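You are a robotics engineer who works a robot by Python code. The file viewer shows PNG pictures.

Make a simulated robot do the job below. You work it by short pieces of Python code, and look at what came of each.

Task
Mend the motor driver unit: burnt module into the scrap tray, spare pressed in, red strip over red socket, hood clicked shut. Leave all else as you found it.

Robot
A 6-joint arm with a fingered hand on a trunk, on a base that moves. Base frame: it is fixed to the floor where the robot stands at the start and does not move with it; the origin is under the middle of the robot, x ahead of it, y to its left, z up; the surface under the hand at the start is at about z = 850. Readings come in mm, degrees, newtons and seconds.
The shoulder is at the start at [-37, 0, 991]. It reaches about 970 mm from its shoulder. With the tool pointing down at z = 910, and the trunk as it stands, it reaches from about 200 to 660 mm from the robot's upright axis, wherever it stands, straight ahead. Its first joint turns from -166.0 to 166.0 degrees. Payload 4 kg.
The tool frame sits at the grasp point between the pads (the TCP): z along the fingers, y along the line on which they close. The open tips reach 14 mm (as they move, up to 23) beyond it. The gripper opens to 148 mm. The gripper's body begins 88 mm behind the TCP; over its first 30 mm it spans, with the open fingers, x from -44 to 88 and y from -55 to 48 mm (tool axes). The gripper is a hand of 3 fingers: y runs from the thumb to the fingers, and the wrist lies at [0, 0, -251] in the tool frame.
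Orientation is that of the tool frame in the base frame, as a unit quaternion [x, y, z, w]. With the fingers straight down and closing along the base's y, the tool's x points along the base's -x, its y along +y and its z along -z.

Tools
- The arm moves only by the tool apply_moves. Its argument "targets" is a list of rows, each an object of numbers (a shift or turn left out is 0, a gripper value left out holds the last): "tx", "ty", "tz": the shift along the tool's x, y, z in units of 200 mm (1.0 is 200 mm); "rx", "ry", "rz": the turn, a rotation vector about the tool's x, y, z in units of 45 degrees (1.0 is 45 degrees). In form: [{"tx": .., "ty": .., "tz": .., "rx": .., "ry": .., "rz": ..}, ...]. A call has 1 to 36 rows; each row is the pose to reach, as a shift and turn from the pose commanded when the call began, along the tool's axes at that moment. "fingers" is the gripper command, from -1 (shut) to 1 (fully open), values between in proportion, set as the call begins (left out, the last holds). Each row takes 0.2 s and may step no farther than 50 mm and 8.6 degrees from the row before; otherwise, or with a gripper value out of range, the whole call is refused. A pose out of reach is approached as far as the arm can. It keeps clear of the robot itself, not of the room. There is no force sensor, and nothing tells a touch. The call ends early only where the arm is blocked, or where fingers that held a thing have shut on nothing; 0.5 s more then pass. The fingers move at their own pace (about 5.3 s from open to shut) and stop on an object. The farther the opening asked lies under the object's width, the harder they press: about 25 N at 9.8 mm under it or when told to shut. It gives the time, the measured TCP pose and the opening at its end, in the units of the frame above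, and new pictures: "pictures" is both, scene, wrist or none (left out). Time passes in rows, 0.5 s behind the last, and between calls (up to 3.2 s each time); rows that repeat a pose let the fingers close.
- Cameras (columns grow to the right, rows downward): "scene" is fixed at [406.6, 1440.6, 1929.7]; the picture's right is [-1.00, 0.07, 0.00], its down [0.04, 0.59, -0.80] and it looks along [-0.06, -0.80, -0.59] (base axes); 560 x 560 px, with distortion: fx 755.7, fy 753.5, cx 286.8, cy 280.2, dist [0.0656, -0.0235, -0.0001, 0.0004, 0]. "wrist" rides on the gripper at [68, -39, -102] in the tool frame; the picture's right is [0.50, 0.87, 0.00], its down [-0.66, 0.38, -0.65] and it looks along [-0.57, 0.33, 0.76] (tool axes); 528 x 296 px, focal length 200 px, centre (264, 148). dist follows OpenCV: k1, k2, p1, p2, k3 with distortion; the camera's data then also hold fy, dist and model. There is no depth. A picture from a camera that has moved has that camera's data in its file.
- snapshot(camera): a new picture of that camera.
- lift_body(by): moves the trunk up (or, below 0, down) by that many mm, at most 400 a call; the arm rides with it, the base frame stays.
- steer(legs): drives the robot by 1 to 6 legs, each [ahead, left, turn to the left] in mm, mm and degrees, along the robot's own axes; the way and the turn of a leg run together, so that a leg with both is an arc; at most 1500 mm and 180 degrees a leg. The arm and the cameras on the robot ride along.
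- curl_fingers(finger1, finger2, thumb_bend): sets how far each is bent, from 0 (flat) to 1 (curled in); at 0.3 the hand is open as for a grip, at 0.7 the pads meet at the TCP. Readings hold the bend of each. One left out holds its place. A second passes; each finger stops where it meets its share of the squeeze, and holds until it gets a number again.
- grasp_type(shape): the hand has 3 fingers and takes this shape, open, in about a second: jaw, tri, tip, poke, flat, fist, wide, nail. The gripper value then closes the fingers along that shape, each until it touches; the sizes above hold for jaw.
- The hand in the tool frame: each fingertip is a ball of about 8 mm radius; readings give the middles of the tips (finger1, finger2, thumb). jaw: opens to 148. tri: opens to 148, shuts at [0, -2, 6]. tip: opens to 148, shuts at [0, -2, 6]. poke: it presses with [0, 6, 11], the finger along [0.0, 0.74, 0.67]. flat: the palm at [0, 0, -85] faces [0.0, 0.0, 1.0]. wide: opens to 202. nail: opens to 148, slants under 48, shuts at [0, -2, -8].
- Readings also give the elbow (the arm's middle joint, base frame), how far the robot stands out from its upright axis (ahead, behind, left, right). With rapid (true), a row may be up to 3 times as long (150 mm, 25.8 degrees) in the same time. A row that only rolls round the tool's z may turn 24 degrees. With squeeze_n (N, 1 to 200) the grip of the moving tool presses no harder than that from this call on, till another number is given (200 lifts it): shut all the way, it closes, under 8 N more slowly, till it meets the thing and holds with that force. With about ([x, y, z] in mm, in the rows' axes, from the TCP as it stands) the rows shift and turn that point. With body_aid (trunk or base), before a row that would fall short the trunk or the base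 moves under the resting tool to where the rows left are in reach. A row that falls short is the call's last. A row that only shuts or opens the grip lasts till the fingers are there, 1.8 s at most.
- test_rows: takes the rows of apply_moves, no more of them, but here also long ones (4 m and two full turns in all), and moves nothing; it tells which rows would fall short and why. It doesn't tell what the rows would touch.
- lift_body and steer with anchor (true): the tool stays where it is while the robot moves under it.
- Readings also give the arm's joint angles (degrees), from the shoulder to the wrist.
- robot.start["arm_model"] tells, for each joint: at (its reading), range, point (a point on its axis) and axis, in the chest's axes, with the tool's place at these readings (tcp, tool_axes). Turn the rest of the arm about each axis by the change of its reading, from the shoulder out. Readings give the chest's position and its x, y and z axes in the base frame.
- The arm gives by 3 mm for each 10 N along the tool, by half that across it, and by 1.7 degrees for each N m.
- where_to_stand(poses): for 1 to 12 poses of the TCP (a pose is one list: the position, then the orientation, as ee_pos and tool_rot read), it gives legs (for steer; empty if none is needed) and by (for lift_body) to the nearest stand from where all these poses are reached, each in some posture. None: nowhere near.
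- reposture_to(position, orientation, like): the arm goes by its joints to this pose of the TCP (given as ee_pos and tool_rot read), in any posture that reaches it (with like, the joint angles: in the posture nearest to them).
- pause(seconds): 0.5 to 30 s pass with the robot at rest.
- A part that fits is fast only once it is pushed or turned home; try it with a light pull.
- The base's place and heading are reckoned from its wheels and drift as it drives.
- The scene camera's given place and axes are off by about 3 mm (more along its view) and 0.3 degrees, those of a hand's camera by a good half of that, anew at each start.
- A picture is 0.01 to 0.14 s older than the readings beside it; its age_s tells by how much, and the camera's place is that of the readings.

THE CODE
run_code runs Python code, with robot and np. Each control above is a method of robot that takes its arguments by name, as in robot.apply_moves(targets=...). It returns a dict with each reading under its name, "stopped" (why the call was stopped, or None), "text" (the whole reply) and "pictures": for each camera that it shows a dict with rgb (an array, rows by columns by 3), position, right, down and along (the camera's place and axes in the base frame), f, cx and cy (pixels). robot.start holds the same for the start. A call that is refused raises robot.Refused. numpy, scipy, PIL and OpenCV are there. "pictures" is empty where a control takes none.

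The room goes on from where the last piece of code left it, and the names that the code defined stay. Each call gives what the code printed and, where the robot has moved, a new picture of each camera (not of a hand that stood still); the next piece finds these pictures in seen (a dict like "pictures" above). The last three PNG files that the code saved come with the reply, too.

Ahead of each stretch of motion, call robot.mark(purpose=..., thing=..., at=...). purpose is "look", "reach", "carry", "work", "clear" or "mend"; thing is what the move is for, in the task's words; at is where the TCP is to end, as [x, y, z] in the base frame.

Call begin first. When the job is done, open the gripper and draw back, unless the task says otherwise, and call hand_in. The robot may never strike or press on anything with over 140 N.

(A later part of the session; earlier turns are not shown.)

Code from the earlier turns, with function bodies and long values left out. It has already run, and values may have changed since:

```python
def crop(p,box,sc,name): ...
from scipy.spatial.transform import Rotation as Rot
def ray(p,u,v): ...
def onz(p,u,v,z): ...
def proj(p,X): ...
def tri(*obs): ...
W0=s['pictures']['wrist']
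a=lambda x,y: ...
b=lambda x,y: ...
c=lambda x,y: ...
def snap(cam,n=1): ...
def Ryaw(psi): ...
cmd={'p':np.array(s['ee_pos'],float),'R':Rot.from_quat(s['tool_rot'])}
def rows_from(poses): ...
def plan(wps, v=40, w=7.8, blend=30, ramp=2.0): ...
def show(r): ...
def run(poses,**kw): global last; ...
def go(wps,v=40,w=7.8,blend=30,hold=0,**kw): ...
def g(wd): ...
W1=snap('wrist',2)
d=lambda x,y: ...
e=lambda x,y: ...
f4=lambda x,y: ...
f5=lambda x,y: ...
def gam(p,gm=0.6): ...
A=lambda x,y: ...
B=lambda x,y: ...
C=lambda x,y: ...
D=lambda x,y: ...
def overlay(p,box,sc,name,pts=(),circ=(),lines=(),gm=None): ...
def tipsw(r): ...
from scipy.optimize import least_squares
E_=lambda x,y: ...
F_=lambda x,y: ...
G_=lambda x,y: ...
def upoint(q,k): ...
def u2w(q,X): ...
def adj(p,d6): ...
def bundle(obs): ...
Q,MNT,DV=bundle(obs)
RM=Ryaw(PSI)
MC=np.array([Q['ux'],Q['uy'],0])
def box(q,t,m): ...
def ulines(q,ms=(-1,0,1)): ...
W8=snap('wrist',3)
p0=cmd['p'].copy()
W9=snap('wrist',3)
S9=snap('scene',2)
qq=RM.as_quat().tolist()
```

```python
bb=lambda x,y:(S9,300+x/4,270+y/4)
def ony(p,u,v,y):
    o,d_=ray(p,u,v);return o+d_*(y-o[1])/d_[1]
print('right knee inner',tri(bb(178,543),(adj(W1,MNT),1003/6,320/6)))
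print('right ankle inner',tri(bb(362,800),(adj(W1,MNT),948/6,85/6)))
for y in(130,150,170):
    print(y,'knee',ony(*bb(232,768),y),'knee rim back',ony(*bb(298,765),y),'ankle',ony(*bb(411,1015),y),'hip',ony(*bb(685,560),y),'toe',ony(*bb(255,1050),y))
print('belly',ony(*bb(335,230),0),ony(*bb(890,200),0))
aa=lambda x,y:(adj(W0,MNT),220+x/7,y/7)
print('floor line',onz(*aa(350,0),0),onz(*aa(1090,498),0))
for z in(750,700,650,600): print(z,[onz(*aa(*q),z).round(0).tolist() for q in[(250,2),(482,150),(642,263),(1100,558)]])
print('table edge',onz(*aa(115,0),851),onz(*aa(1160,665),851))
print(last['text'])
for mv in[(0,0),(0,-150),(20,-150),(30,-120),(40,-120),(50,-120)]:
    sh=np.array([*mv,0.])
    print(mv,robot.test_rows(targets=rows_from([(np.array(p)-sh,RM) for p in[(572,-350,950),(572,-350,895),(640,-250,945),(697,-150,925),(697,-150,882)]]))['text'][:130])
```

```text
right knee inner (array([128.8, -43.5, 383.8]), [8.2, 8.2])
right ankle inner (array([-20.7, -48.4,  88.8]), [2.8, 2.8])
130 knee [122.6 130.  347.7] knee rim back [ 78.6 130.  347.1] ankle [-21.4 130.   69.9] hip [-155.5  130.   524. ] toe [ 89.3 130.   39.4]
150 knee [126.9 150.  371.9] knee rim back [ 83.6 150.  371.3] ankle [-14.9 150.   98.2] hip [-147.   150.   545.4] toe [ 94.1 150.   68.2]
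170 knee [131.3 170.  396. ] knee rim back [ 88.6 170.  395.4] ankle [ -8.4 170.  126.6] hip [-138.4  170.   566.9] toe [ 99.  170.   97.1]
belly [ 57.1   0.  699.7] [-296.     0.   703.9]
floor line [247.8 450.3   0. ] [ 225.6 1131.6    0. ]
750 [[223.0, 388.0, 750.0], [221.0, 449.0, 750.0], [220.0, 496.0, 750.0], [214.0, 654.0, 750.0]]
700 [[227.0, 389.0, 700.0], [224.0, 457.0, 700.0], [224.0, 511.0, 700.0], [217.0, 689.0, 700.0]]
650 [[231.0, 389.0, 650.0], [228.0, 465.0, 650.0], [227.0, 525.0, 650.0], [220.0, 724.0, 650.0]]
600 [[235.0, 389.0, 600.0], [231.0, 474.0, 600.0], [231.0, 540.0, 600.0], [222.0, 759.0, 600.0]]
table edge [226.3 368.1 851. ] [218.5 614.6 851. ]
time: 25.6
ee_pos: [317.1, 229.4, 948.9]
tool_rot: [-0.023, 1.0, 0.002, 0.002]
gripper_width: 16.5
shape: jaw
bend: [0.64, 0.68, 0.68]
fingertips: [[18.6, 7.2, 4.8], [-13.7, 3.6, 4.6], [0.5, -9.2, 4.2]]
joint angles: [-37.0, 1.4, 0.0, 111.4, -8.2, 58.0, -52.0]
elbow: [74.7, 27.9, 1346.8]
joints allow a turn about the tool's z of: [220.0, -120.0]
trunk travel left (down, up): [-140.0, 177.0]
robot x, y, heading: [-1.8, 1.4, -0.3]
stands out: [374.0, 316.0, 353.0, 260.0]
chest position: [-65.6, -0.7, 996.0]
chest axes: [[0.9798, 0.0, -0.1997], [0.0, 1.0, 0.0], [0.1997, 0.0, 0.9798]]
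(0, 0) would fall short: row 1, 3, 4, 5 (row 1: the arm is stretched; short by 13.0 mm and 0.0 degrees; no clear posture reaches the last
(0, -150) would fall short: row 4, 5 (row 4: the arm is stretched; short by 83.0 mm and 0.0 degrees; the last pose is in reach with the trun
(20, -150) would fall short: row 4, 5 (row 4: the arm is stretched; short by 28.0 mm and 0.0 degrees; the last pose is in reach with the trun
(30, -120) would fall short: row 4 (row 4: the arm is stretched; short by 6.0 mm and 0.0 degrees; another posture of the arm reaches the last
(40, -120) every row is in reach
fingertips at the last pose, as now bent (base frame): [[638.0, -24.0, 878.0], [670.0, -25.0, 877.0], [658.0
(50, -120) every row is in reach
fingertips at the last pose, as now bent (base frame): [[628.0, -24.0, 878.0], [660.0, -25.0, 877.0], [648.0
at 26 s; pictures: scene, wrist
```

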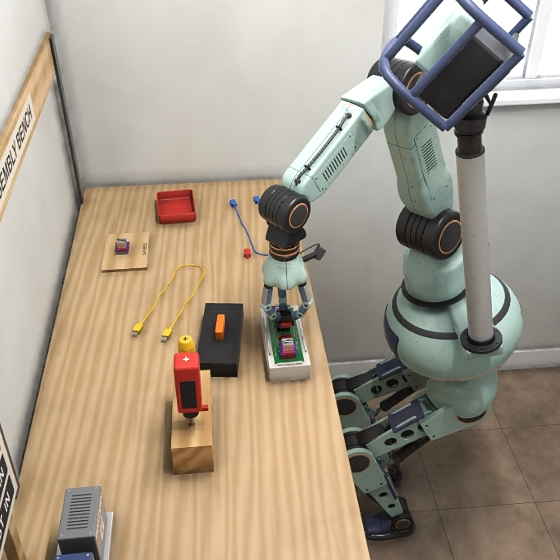

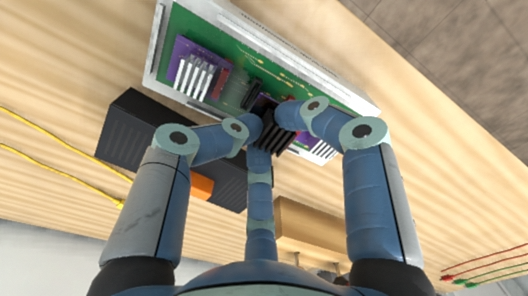

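```python
print('wall',onz(*bb(900,398),0))
robot.mark(purpose='carry',thing='burnt module',at=[572,-350,890])
r=robot.lift_body(by=80);last=r;show(r);print(r['text'])
if not r['stopped'] and r['ee_pos'][2]>1000:
    r=robot.steer(legs=[[70,-120,0]]);last=r;show(r);print(r['text'])
```

```text
wall [-616.  -545.9   -0. ]
stopped None t 27.1 pos [316.5, 228.8, 1026.5] cmd [316.4 228.3 948.5] rot(zyx) [2.63, -0.23, 0.22] w 15.0 bend [0.64, 0.68, 0.68]
  tips [[19.5, 7.0, 3.4], [-12.5, 5.5, 5.7], [-0.1, -8.1, 3.7]] joints [-36.4, 2.4, 0.0, 111.3, -6.9, 58.3, -53.1] base [-1.8, 1.4, -0.3] chest [-65.3, -0.3, 1071.8]
time: 27.1
ee_pos: [316.5, 228.8, 1026.5]
tool_rot: [-0.023, 1.0, 0.002, 0.002]
gripper_width: 15.0
shape: jaw
bend: [0.64, 0.68, 0.68]
fingertips: [[19.5, 7.0, 3.4], [-12.5, 5.5, 5.7], [-0.1, -8.1, 3.7]]
joint angles: [-36.4, 2.4, 0.0, 111.3, -6.9, 58.3, -53.1]
elbow: [70.0, 33.6, 1425.0]
trunk travel left (down, up): [-220.0, 97.0]
robot x, y, heading: [-1.8, 1.4, -0.3]
stands out: [374.0, 304.0, 353.0, 260.0]
chest position: [-65.3, -0.3, 1071.8]
chest axes: [[0.9853, 0.0, -0.1709], [0.0, 1.0, 0.0], [0.1709, 0.0, 0.9853]]
stopped None t 29.4 pos [384.7, 112.2, 1027.4] cmd [316.4 228.3 948.5] rot(zyx) [2.63, -0.23, 0.11] w 15.8 bend [0.64, 0.68, 0.68]
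  tips [[19.5, 7.0, 3.4], [-12.5, 5.5, 5.7], [0.1, -8.3, 3.9]] joints [-36.4, 2.3, 0.0, 111.3, -6.9, 58.4, -53.1] base [66.8, -120.3, -0.3] chest [2.9, -116.0, 1072.4]
time: 29.4
ee_pos: [384.7, 112.2, 1027.4]
tool_rot: [-0.023, 1.0, 0.001, 0.002]
gripper_width: 15.8
shape: jaw
bend: [0.64, 0.68, 0.68]
fingertips: [[19.5, 7.0, 3.4], [-12.5, 5.5, 5.7], [0.1, -8.3, 3.9]]
joint angles: [-36.4, 2.3, 0.0, 111.3, -6.9, 58.4, -53.1]
elbow: [139.2, -83.4, 1427.9]
trunk travel left (down, up): [-219.0, 98.0]
robot x, y, heading: [66.8, -120.3, -0.3]
stands out: [374.0, 304.0, 353.0, 260.0]
chest position: [2.9, -116.0, 1072.4]
chest axes: [[0.9852, -0.0023, -0.1713], [0.0023, 1.0, 0.0], [0.1713, -0.0004, 0.9852]]
at 29 s; pictures: scene, wrist
```

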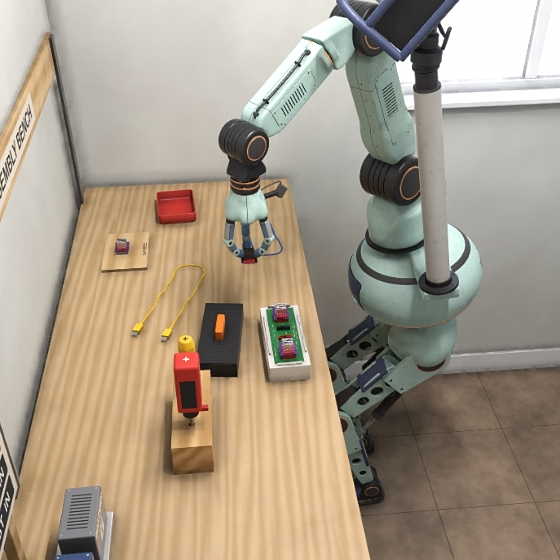

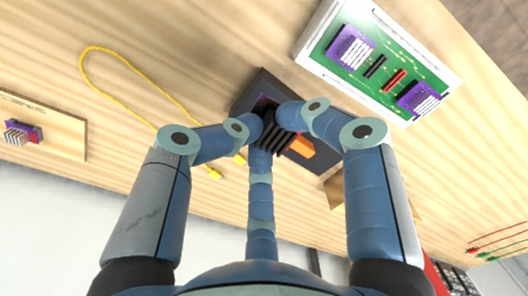

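```python
cmd['p']=np.array(last['ee_pos'])-[.4,.8,0];cmd['R']=RM
r10=last;W10=snap('wrist',3);S10=snap('scene',3)
overlay(adj(W10,MNT),(285,0,470,135),7,'a.png',lines=ulines(Q,(-1,1)))
crop(gam(W10,.55),(230,75,320,165),12,'b.png')
crop(gam(S10,.7),(215,215,285,285),14,'c.png')
```

```text
at 29 s; pictures: a.png, b.png, c.png
```

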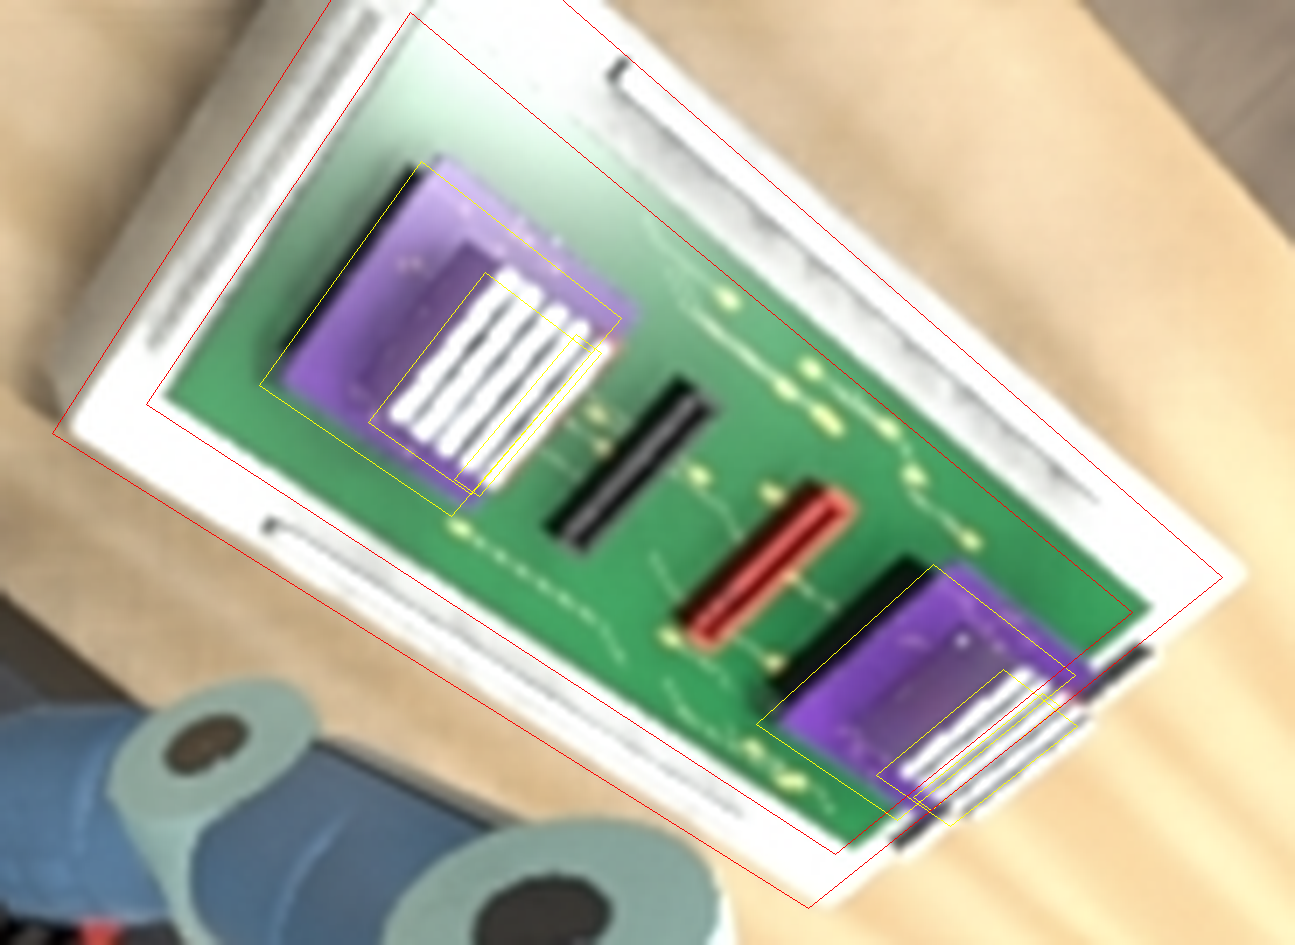

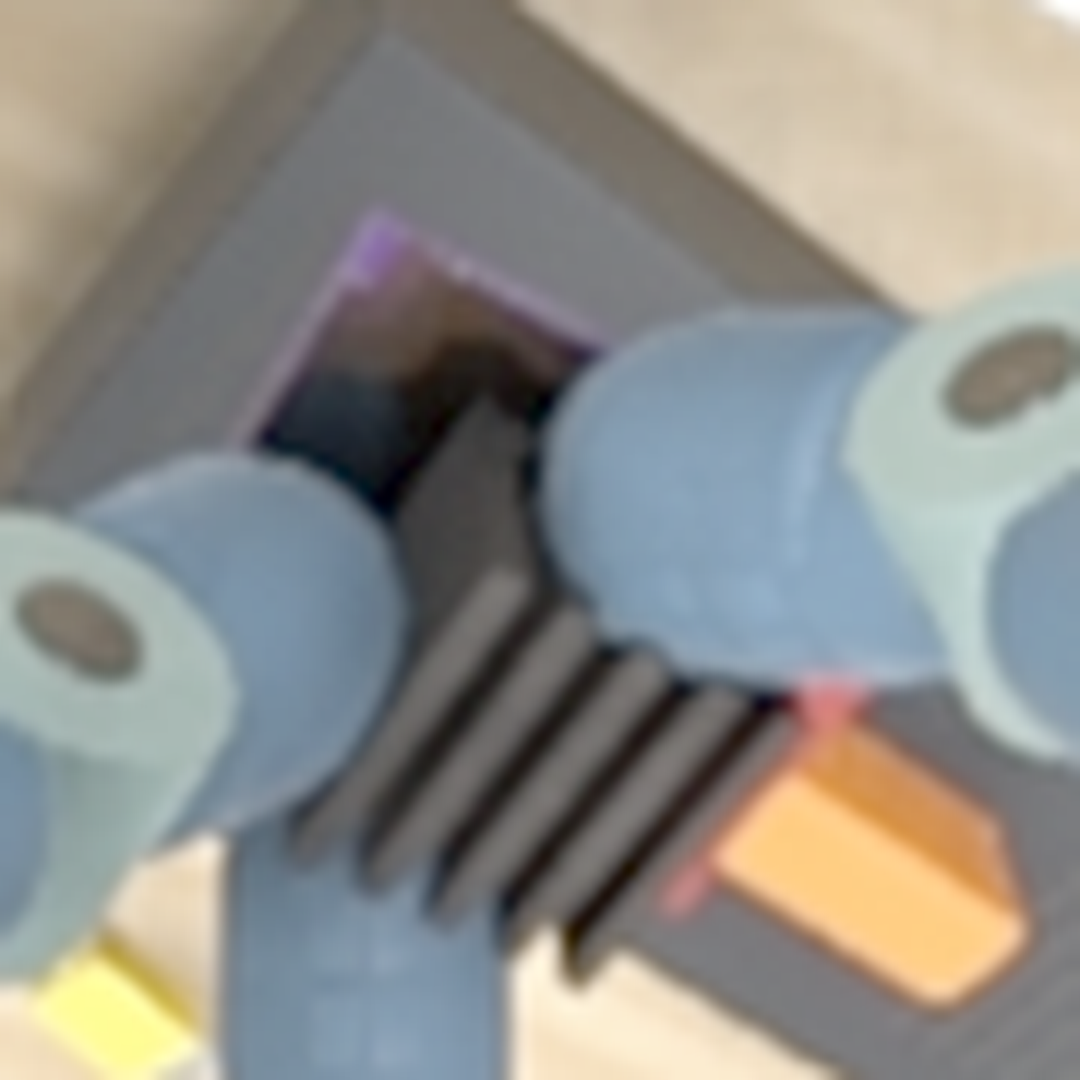

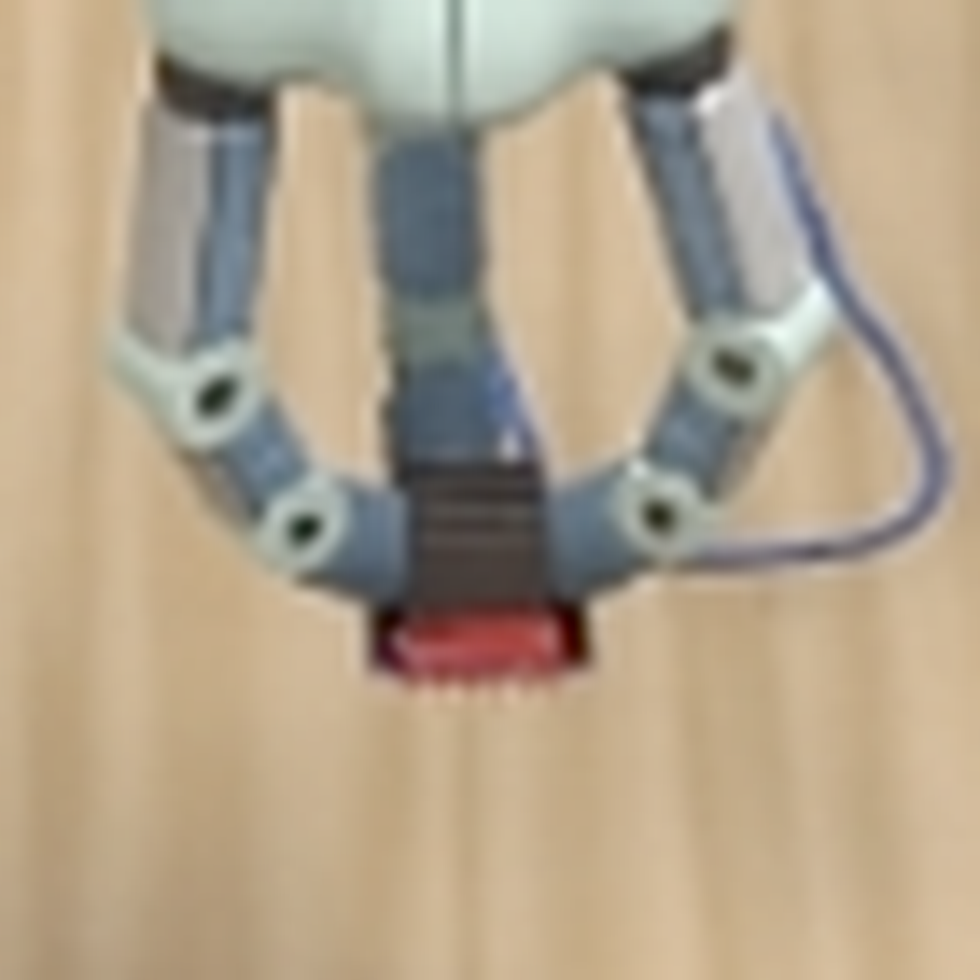

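```python
HH=Q['hz']-Q['pz'];pa,pb,ha,hb=Q['pa'],Q['pb'],Q['ha'],Q['hb']
def fitmod(cam,pts,lines,p0,prior=None):
    def res(x):
        R=Rot.from_euler('ZYX',x[3:],degrees=True);T=lambda X:proj(cam,R.apply(X)+x[:3])
        r=[T(X)[0]-uv for X,uv in pts]
        for X1,X2,uv in lines:
            u1,u2=T([X1,X2]);t=(u2-u1)/np.linalg.norm(u2-u1);dd=np.array(uv)-u1;r.append([t[0]*dd[1]-t[1]*dd[0]])
        if prior: r.append(prior(x))
        return np.concatenate(r)
    so=least_squares(res,np.r_[p0,3,0,0]);sd=np.sqrt(np.diag(np.linalg.inv(so.jac.T@so.jac)))*.35
    print('pose',so.x.round(2).tolist(),'sd',sd.round(2).tolist(),'rms',so.fun.std().round(2));return so.x
h=lambda x,y:np.array([230+x/12,75+y/12])
x=fitmod(adj(W10,MNT),[((-pa,-pb,0),h(378,202)),((-ha,-hb,HH),h(503,562)),((ha,-hb,HH),h(285,850)),((-ha,-hb,0),h(485,385)),((ha,hb-2.2,HH),h(580,990))],
  [((-pa,-pb,0),(pa,-pb,0),h(240,445)),((-pa,-pb,0),(-pa,pb,0),h(605,338)),((-ha,hb-2.2,HH),(ha,hb-2.2,HH),h(785,712))],np.array(last['ee_pos'])+[0,5,-16])
print(x[:3]-last['ee_pos'])
# scene camera correction from known points
k10=lambda x,y:(adj(W10,MNT),285+x/7,y/7)
dd=[onz(*k10(*uv),upoint(Q,k)[2])-u2w(Q,upoint(Q,k)) for k,uv in[(('gr',0,1,-1),(163,398)),(('gr',0,-1,1),(1153,607)),(('gr',0,1,1),(853,850)),(('via',1),(727,298)),(('via',2),(810,368)),(('via',0),(459,527)),(('pcb',-1,-1,-1),(440,153)),(('pcb',1,-1,-1),(952,558))]]
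print(np.array(dd));ODO=np.mean(dd,0);print(ODO)
print('board corners wrist',onz(adj(W10,MNT),86,120,859),onz(adj(W10,MNT),85,162,859),onz(adj(W1,MNT),260+420/12,220+168/12,859),onz(adj(W1,MNT),260+800/12,220+286/12,859))
print('board scene',[onz(*b(*q),859) for q in[(287,486),(57,500)]])
crop(W10,(0,95,70,165),14,'a.png')
crop(S10,(145,180,205,235),16,'b.png')
```

```text
pose [380.64, 118.78, 1013.05, 3.1, -1.68, 0.04] sd [0.36, 0.25, 0.57, 0.52, 0.83, 0.75] rms 0.52
[ -4.1   6.6 -14.4]
[[-2.1  1.6  0. ]
 [-2.5  2.1  0. ]
 [-2.6  2.   0. ]
 [-2.4  1.9  0. ]
 [-2.6  2.3  0. ]
 [-2.2  2.6  0. ]
 [-2.   1.4  0. ]
 [-2.2  1.6  0. ]]
[-2.3  1.9  0. ]
board corners wrist [618.4 -75.5 859. ] [728.3 -72.1 859. ] [618.2 -73.5 859. ] [724.4 -69.8 859. ]
board scene [array([636.5, -81.2, 859. ]), array([746. , -77.3, 859. ])]
at 29 s; pictures: a.png, b.png
```

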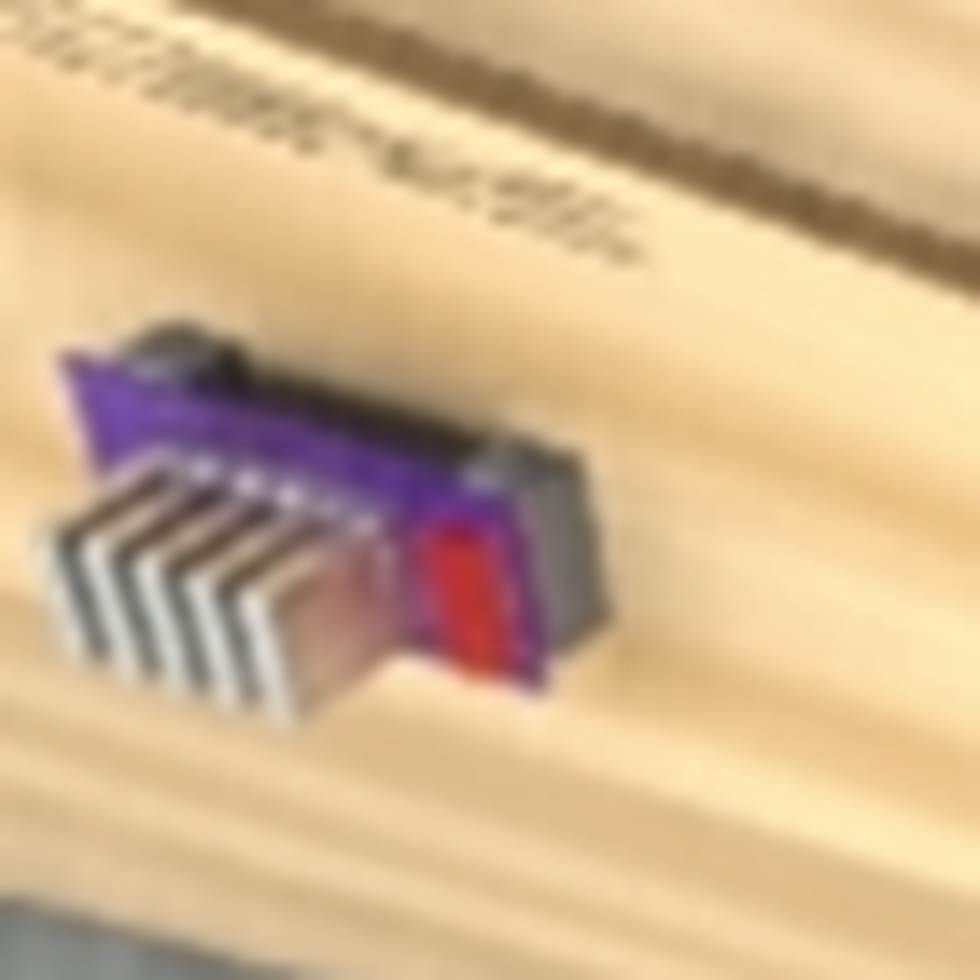

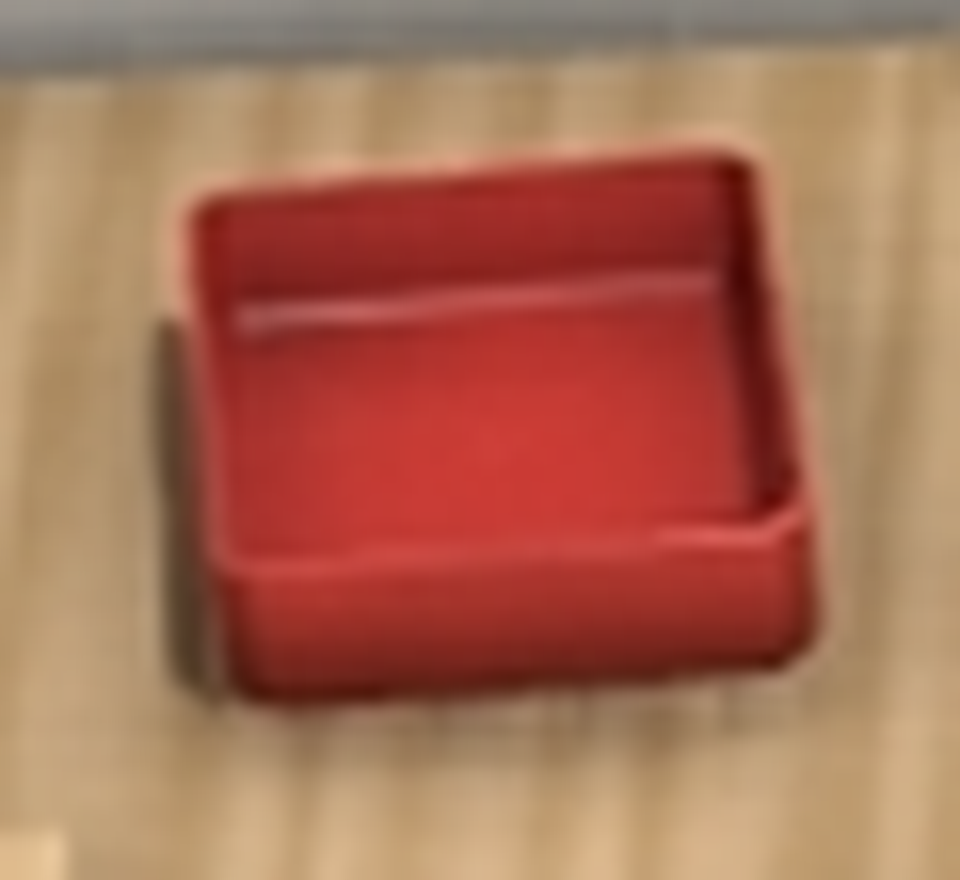

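```python
TP=np.array([562.,-349.,881.])
robot.mark(purpose='carry',thing='burnt module',at=TP.tolist())
ps=plan([(TP+[0,0,75],RM),(TP+[0,0,8],RM)],v=42,blend=40)+[(TP+[0,0,2.5],RM),(TP,RM)]
t=robot.test_rows(targets=rows_from(ps))['text'];print(len(ps),t)
if t.startswith('every'):
    r=run(ps)
    r11=last;W11=snap('wrist',2);S11=snap('scene',2)
    crop(W11,(0,0,528,296),2.5,'a.png');crop(S11,(135,150,225,240),11,'b.png')
```

```text
17 every row is in reach
fingertips at the last pose, as now bent (base frame): [[541.0, -342.0, 878.0], [573.0, -344.0, 877.0], [561.0, -358.0, 878.0]]
stopped None t 33.3 pos [560.9, -349.7, 882.7] cmd [ 562. -349.  881.] rot(zyx) [2.63, -0.23, 0.11] w 16.2 bend [0.64, 0.68, 0.68]
  tips [[19.3, 9.3, 4.3], [-12.5, 5.5, 5.7], [0.1, -8.3, 3.9]] joints [24.6, 33.8, 0.0, 85.3, 5.4, 51.9, -120.3] base [66.9, -120.4, -0.3] chest [2.9, -116.1, 1072.4]
at 33 s; pictures: scene, wrist, a.png, b.png
```

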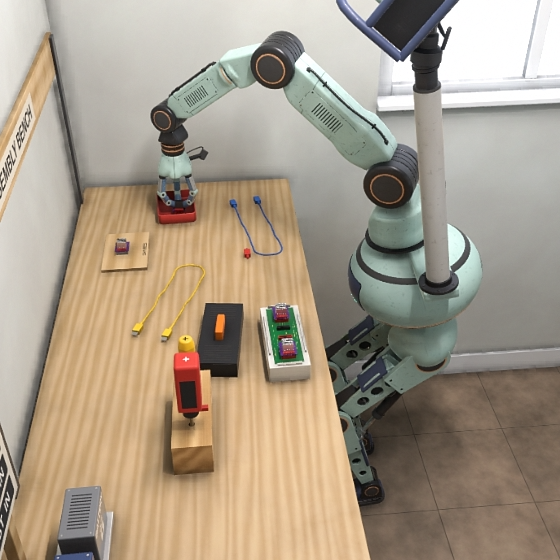

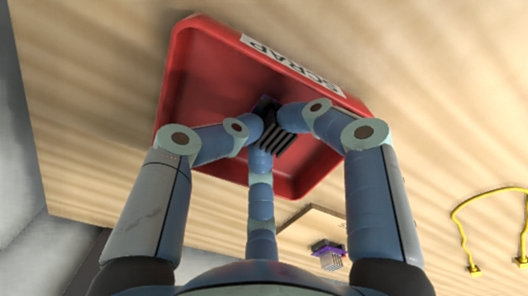

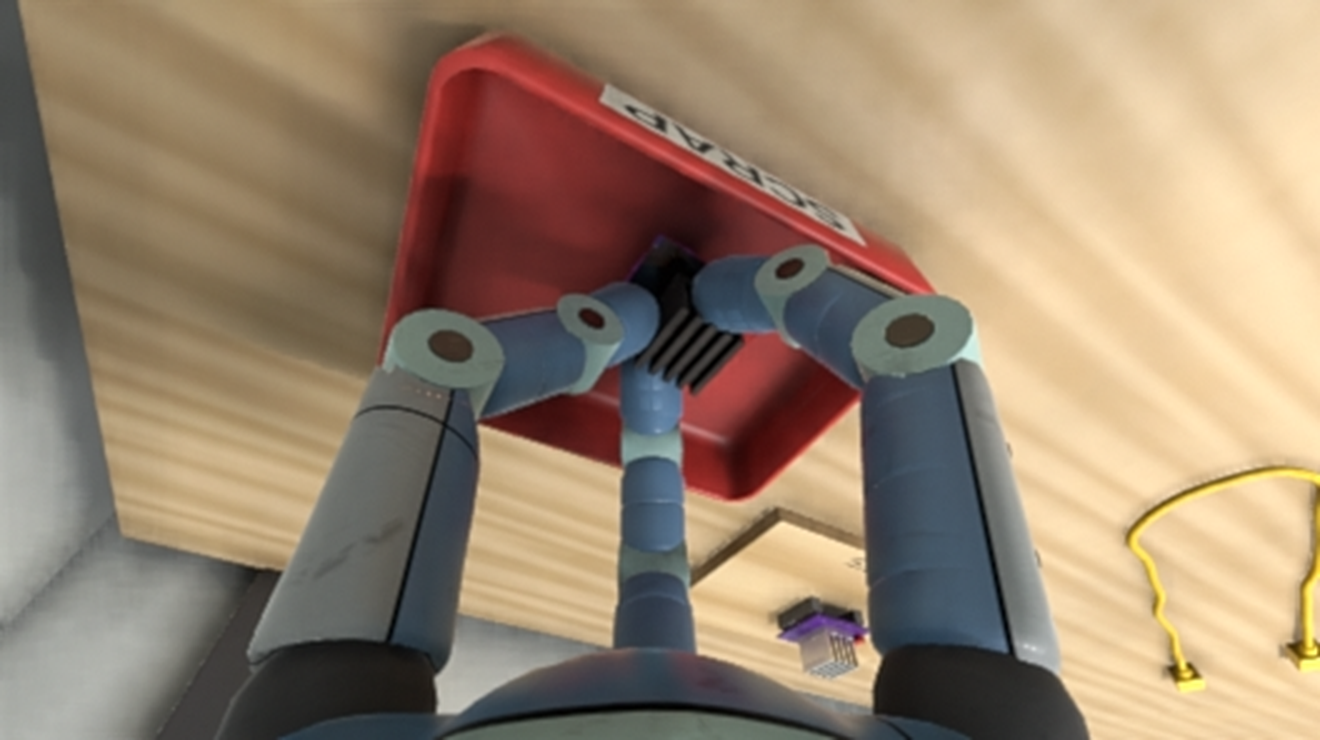

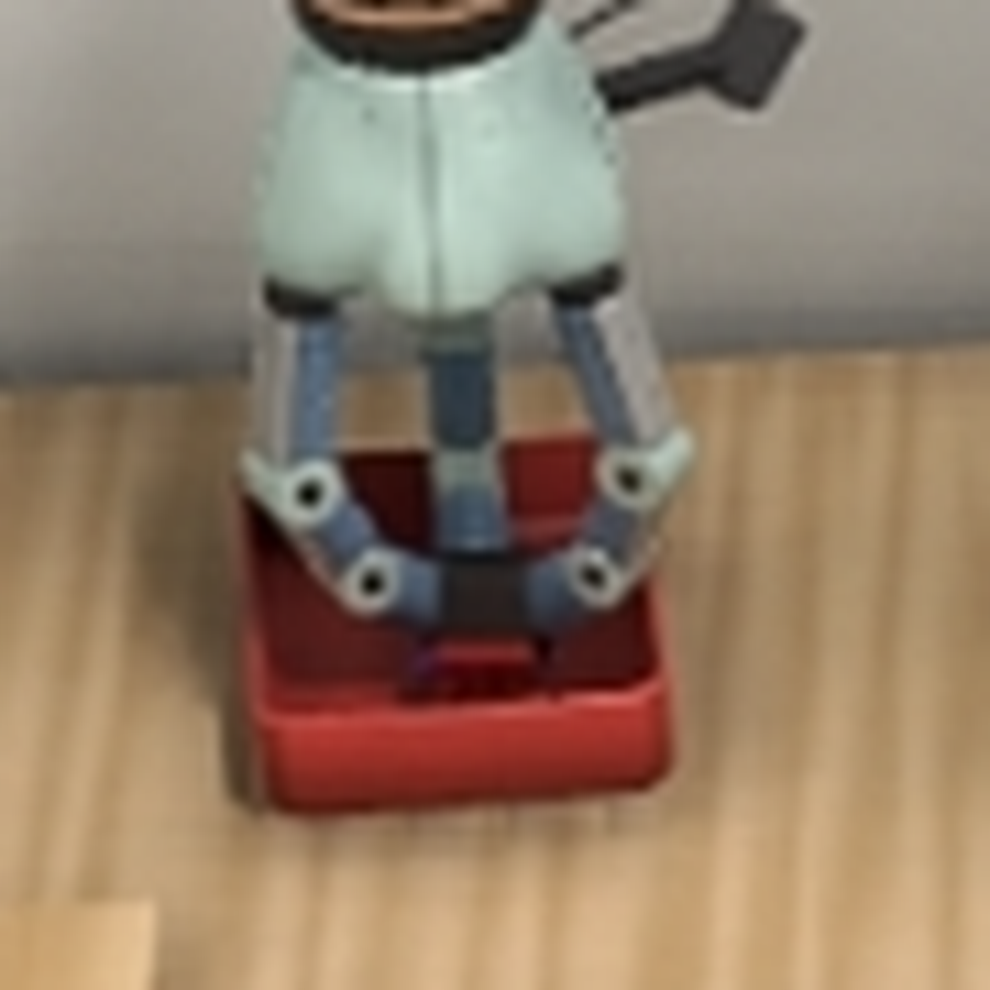

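```python
crop(gam(W11,.8),(295,225,360,285),16,'a.png')
A11=adj(W11,MNT);A10=adj(W10,MNT)
print('cable plugs',tri((A11,1187/2.5,677/2.5),(A10,215,174)))
crop(gam(W11,.5),(230,75,320,165),12,'b.png')
```

```text
cable plugs (array([630.8, 151.4, 853.4]), [0.7, 0.7])
at 33 s; pictures: a.png, b.png
```

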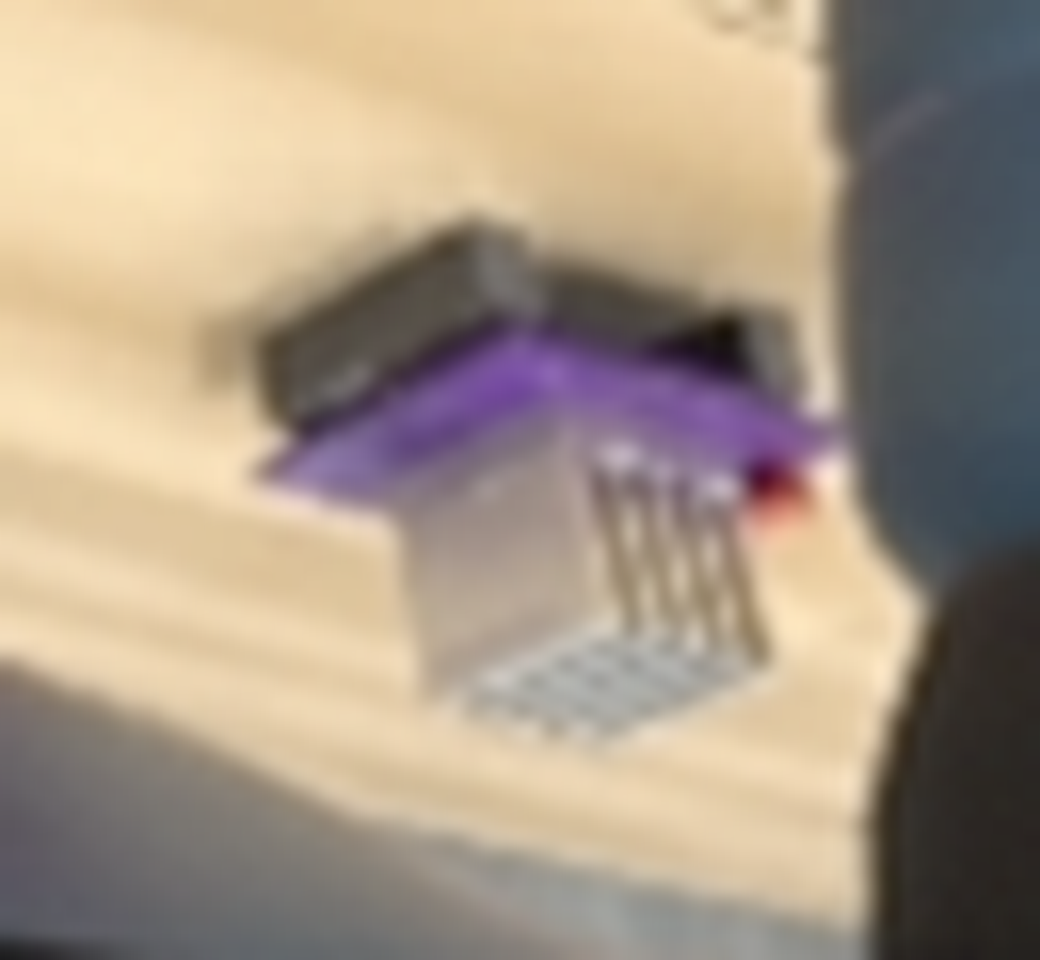

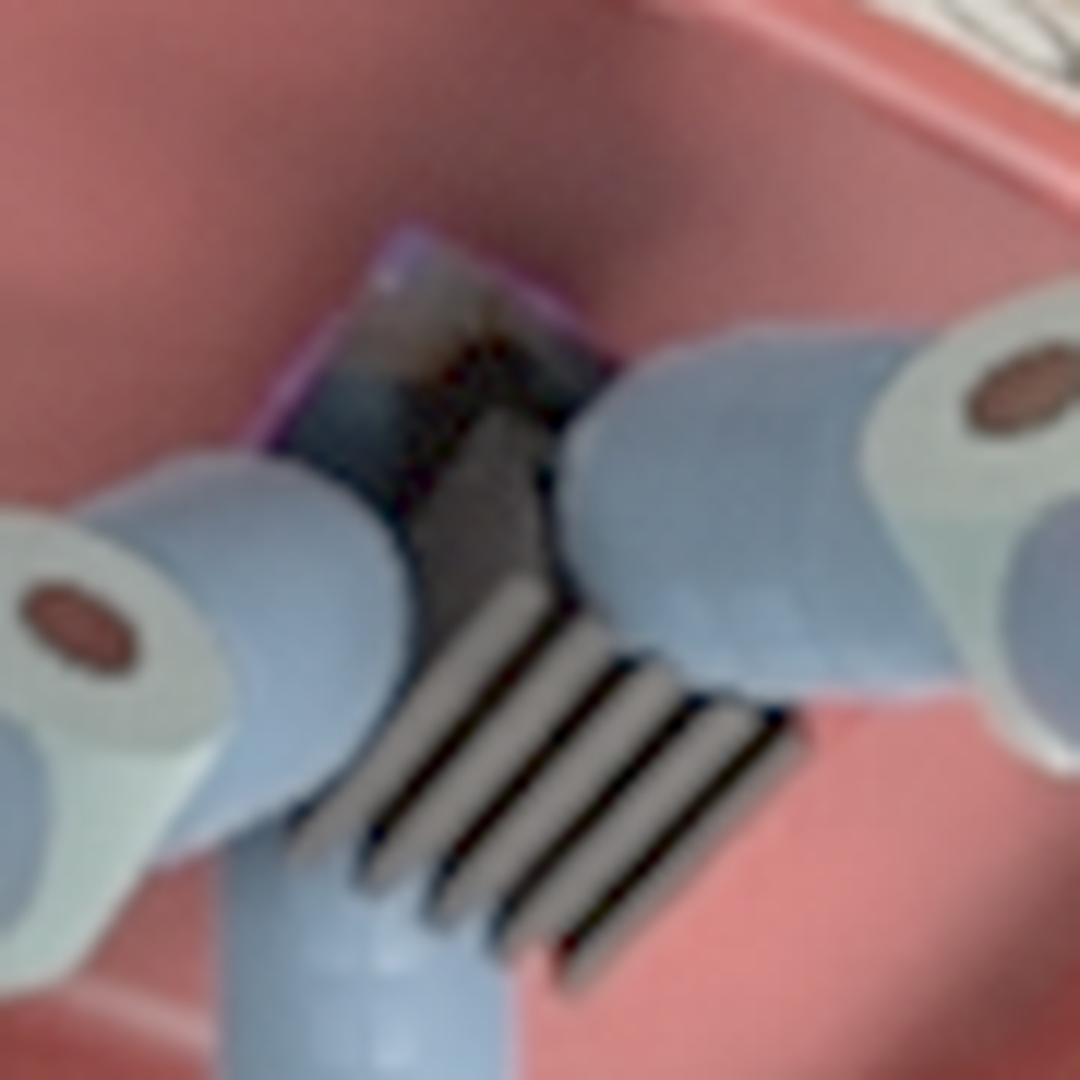

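```python
x=fitmod(A11,[((-pa,-pb,0),h(405,215)),((-ha,-hb,HH),h(522,572)),((ha,-hb,HH),h(285,850)),((ha,hb,HH),h(572,1000)),((-ha,hb,HH),h(815,735))],
  [((-pa,-pb,0),(pa,-pb,0),h(243,440)),((-pa,-pb,0),(-pa,pb,0),h(615,358))],np.array(last['ee_pos'])+[0,5,-16]);print(x[:3]-last['ee_pos'])
m11=lambda x,y:(A11,295+x/16,225+y/16);m10=lambda x,y:(A10,x/14,95+y/14)
c1=tri(m11(525,333),m10(60,357));c2=tri(m11(850,440),m10(505,500));t1=tri(m11(610,615),m10(36,535));t2=tri(m11(595,755),m10(298,728));t3=tri(m11(778,670),m10(265,605));t4=tri(m11(430,705),m10(75,660))
print(c1,c2,t1,t2,t3,t4,sep='\n')
SC=(t1[0]+t2[0]+t3[0]+t4[0])/4;u=c2[0]-c1[0];print(SC,np.degrees(np.arctan2(-u[0],u[1])))
SA=np.array([SC[0],SC[1]-4,SC[2]+30])
robot.mark(purpose='clear',thing='burnt module',at=(TP+[0,0,50]).tolist())
r=run([(TP,RM)],fingers=g(39))
if abs(SC[0]-685)<20 and abs(SC[1]+150)<20 and 875<SC[2]<900:
    robot.mark(purpose='reach',thing='spare module',at=(SA-[0,0,32]).tolist())
    ps=plan([(TP+[0,0,52],RM),(SA+[0,0,12],RM),(SA,RM)],v=34,blend=22)
    t=robot.test_rows(targets=rows_from(ps))['text'];print(len(ps),t)
    if t.startswith('every'):
        r=run(ps);r12=last;W12=snap('wrist',3);crop(W12,(215,55,315,155),11,'a.png')
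```

```text
pose [559.72, -344.08, 863.74, -2.56, -2.64, -3.07] sd [0.38, 0.31, 0.56, 0.52, 0.86, 0.84] rms 0.32
[ -1.2   5.6 -19. ]
(array([ 676.9, -176.5,  868. ]), [0.6, 0.6])
(array([ 676.4, -137.8,  867.5]), [0.2, 0.2])
(array([ 683.8, -166.2,  885.5]), [0.6, 0.6])
(array([ 704.9, -146.4,  885.7]), [0.4, 0.4])
(array([ 683.5, -147. ,  885.6]), [0.1, 0.1])
(array([ 704.8, -165.9,  885.7]), [0.1, 0.1])
[ 694.2 -156.3  885.6] 0.6656053638866237
stopped None t 34.8 pos [560.8, -349.8, 882.9] cmd [ 562. -349.  881.] rot(zyx) [2.63, -0.23, 0.11] w 38.2 bend [0.59, 0.59, 0.6]
  tips [[24.4, 14.4, 6.0], [-23.7, 13.2, 6.3], [0.5, -27.4, 6.2]] joints [24.6, 33.7, 0.0, 85.3, 5.4, 51.9, -120.3] base [66.9, -120.4, -0.3] chest [2.9, -116.1, 1072.4]
11 every row is in reach
fingertips at the last pose, as now bent (base frame): [[669.0, -148.0, 911.0], [717.0, -147.0, 911.0], [695.0, -188.0, 911.0]]
stopped None t 37.4 pos [694.0, -162.8, 917.5] cmd [ 694.2 -160.3  915.6] rot(zyx) [2.52, -0.12, 0.11] w 38.8 bend [0.59, 0.59, 0.6]
  tips [[24.4, 14.4, 6.0], [-23.7, 13.2, 6.3], [0.5, -27.4, 6.2]] joints [4.0, 44.4, 0.0, 56.4, 0.8, 69.2, -96.9] base [66.9, -120.4, -0.3] chest [3.0, -116.2, 1072.4]
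at 37 s; pictures: scene, wrist, a.png
```

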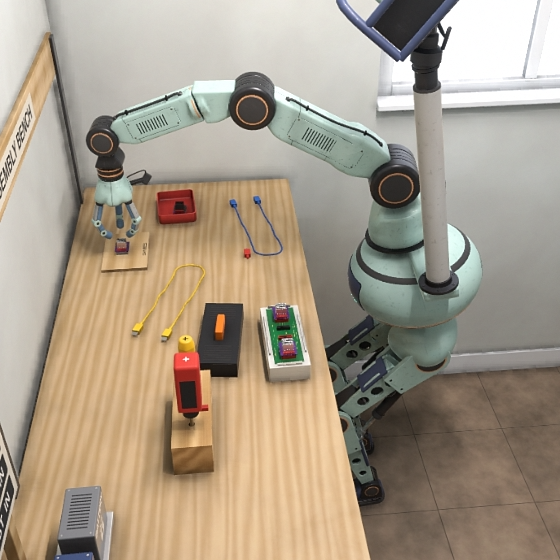

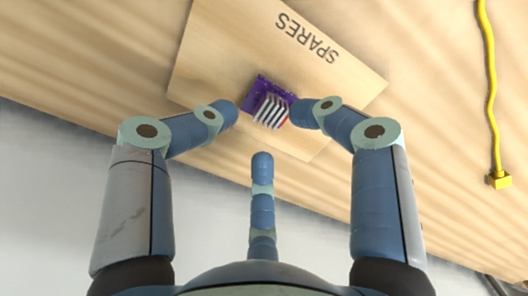

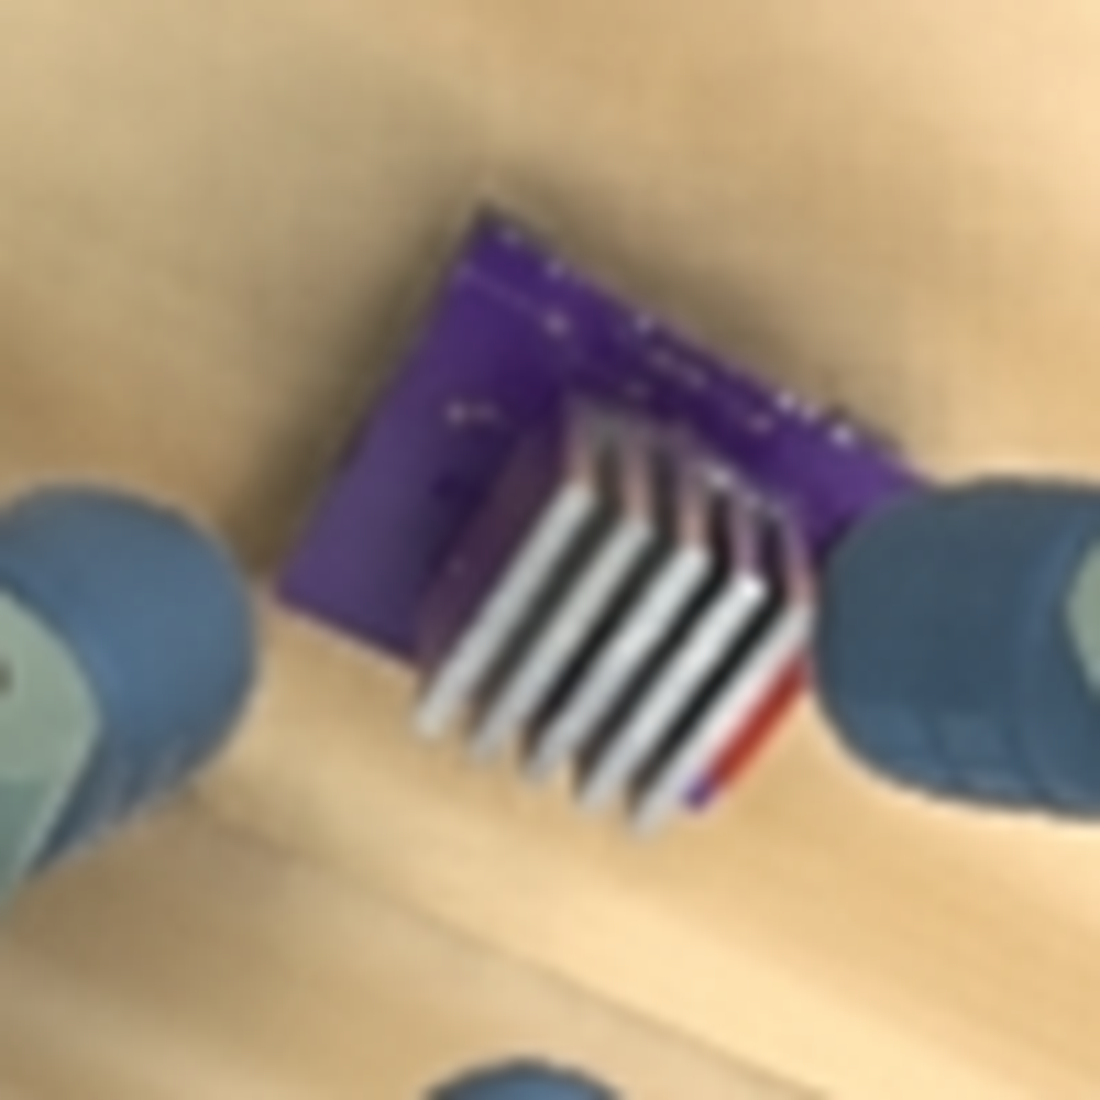

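```python
j=lambda x,y:np.array([215+x/11,55+y/11])
A12=adj(W12,MNT)
pts12=[((-pa,-pb,0),j(487,210)),((pa,-pb,0),j(270,595)),((pa,pb,0),j(702,812)),((-ha,-hb,HH),j(568,480)),((ha,-hb,HH),j(410,730)),((ha,hb,HH),j(652,843)),((-ha,hb,HH),j(818,612))]
xs=fitmod(A12,pts12,[((-pa,-pb,0),(-pa,pb,0),j(925,482))],SC-[0,0,18])
xs=fitmod(A12,pts12,[((-pa,-pb,0),(-pa,pb,0),j(925,482))],SC-[0,0,18],prior=lambda x:[x[4]*3,x[5]*3,(x[2]-867.8)*.5])
RS=Ryaw(xs[3]+.3)
SG=xs[:3]+RS.apply([0,-5,0])+[0,0,16.5];print(SG)
off=-(np.array(last['ee_pos'])-cmd['p'])*np.array([.6,.6,.9])
robot.mark(purpose='reach',thing='spare module',at=SG.tolist())
r=run([(SG+off+[0,0,z],RS) for z in(28,21,14,8,3,0)])
print(np.array(last['ee_pos'])-SG,tipsw(last)-xs[:3])
r13=last;W13=snap('wrist',3);crop(gam(W13,.8),(215,70,315,170),11,'a.png')
```

```text
pose [693.53, -155.97, 870.23, 2.07, 0.46, -0.26] sd [0.38, 0.27, 0.76, 0.32, 0.55, 0.57] rms 0.36
pose [694.2, -155.51, 868.88, 2.11, 0.01, -0.01] sd [0.25, 0.19, 0.51, 0.3, 0.11, 0.11] rms 0.38
[ 694.4 -160.5  885.4]
stopped None t 38.9 pos [694.7, -159.8, 886.0] cmd [ 694.6 -159.   883.7] rot(zyx) [2.18, -0.0, 0.11] w 38.8 bend [0.59, 0.59, 0.6]
  tips [[24.4, 14.4, 6.0], [-23.7, 13.2, 6.3], [0.5, -27.4, 6.2]] joints [3.7, 46.4, 0.0, 58.1, 0.8, 65.5, -96.2] base [66.9, -120.4, -0.3] chest [2.9, -116.0, 1072.3]
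[0.3 0.7 0.6] [[-24.4   9.2  11.2]
 [ 23.7   9.8  10.9]
 [  1.  -31.7  10.9]]
at 39 s; pictures: scene, wrist, a.png
```

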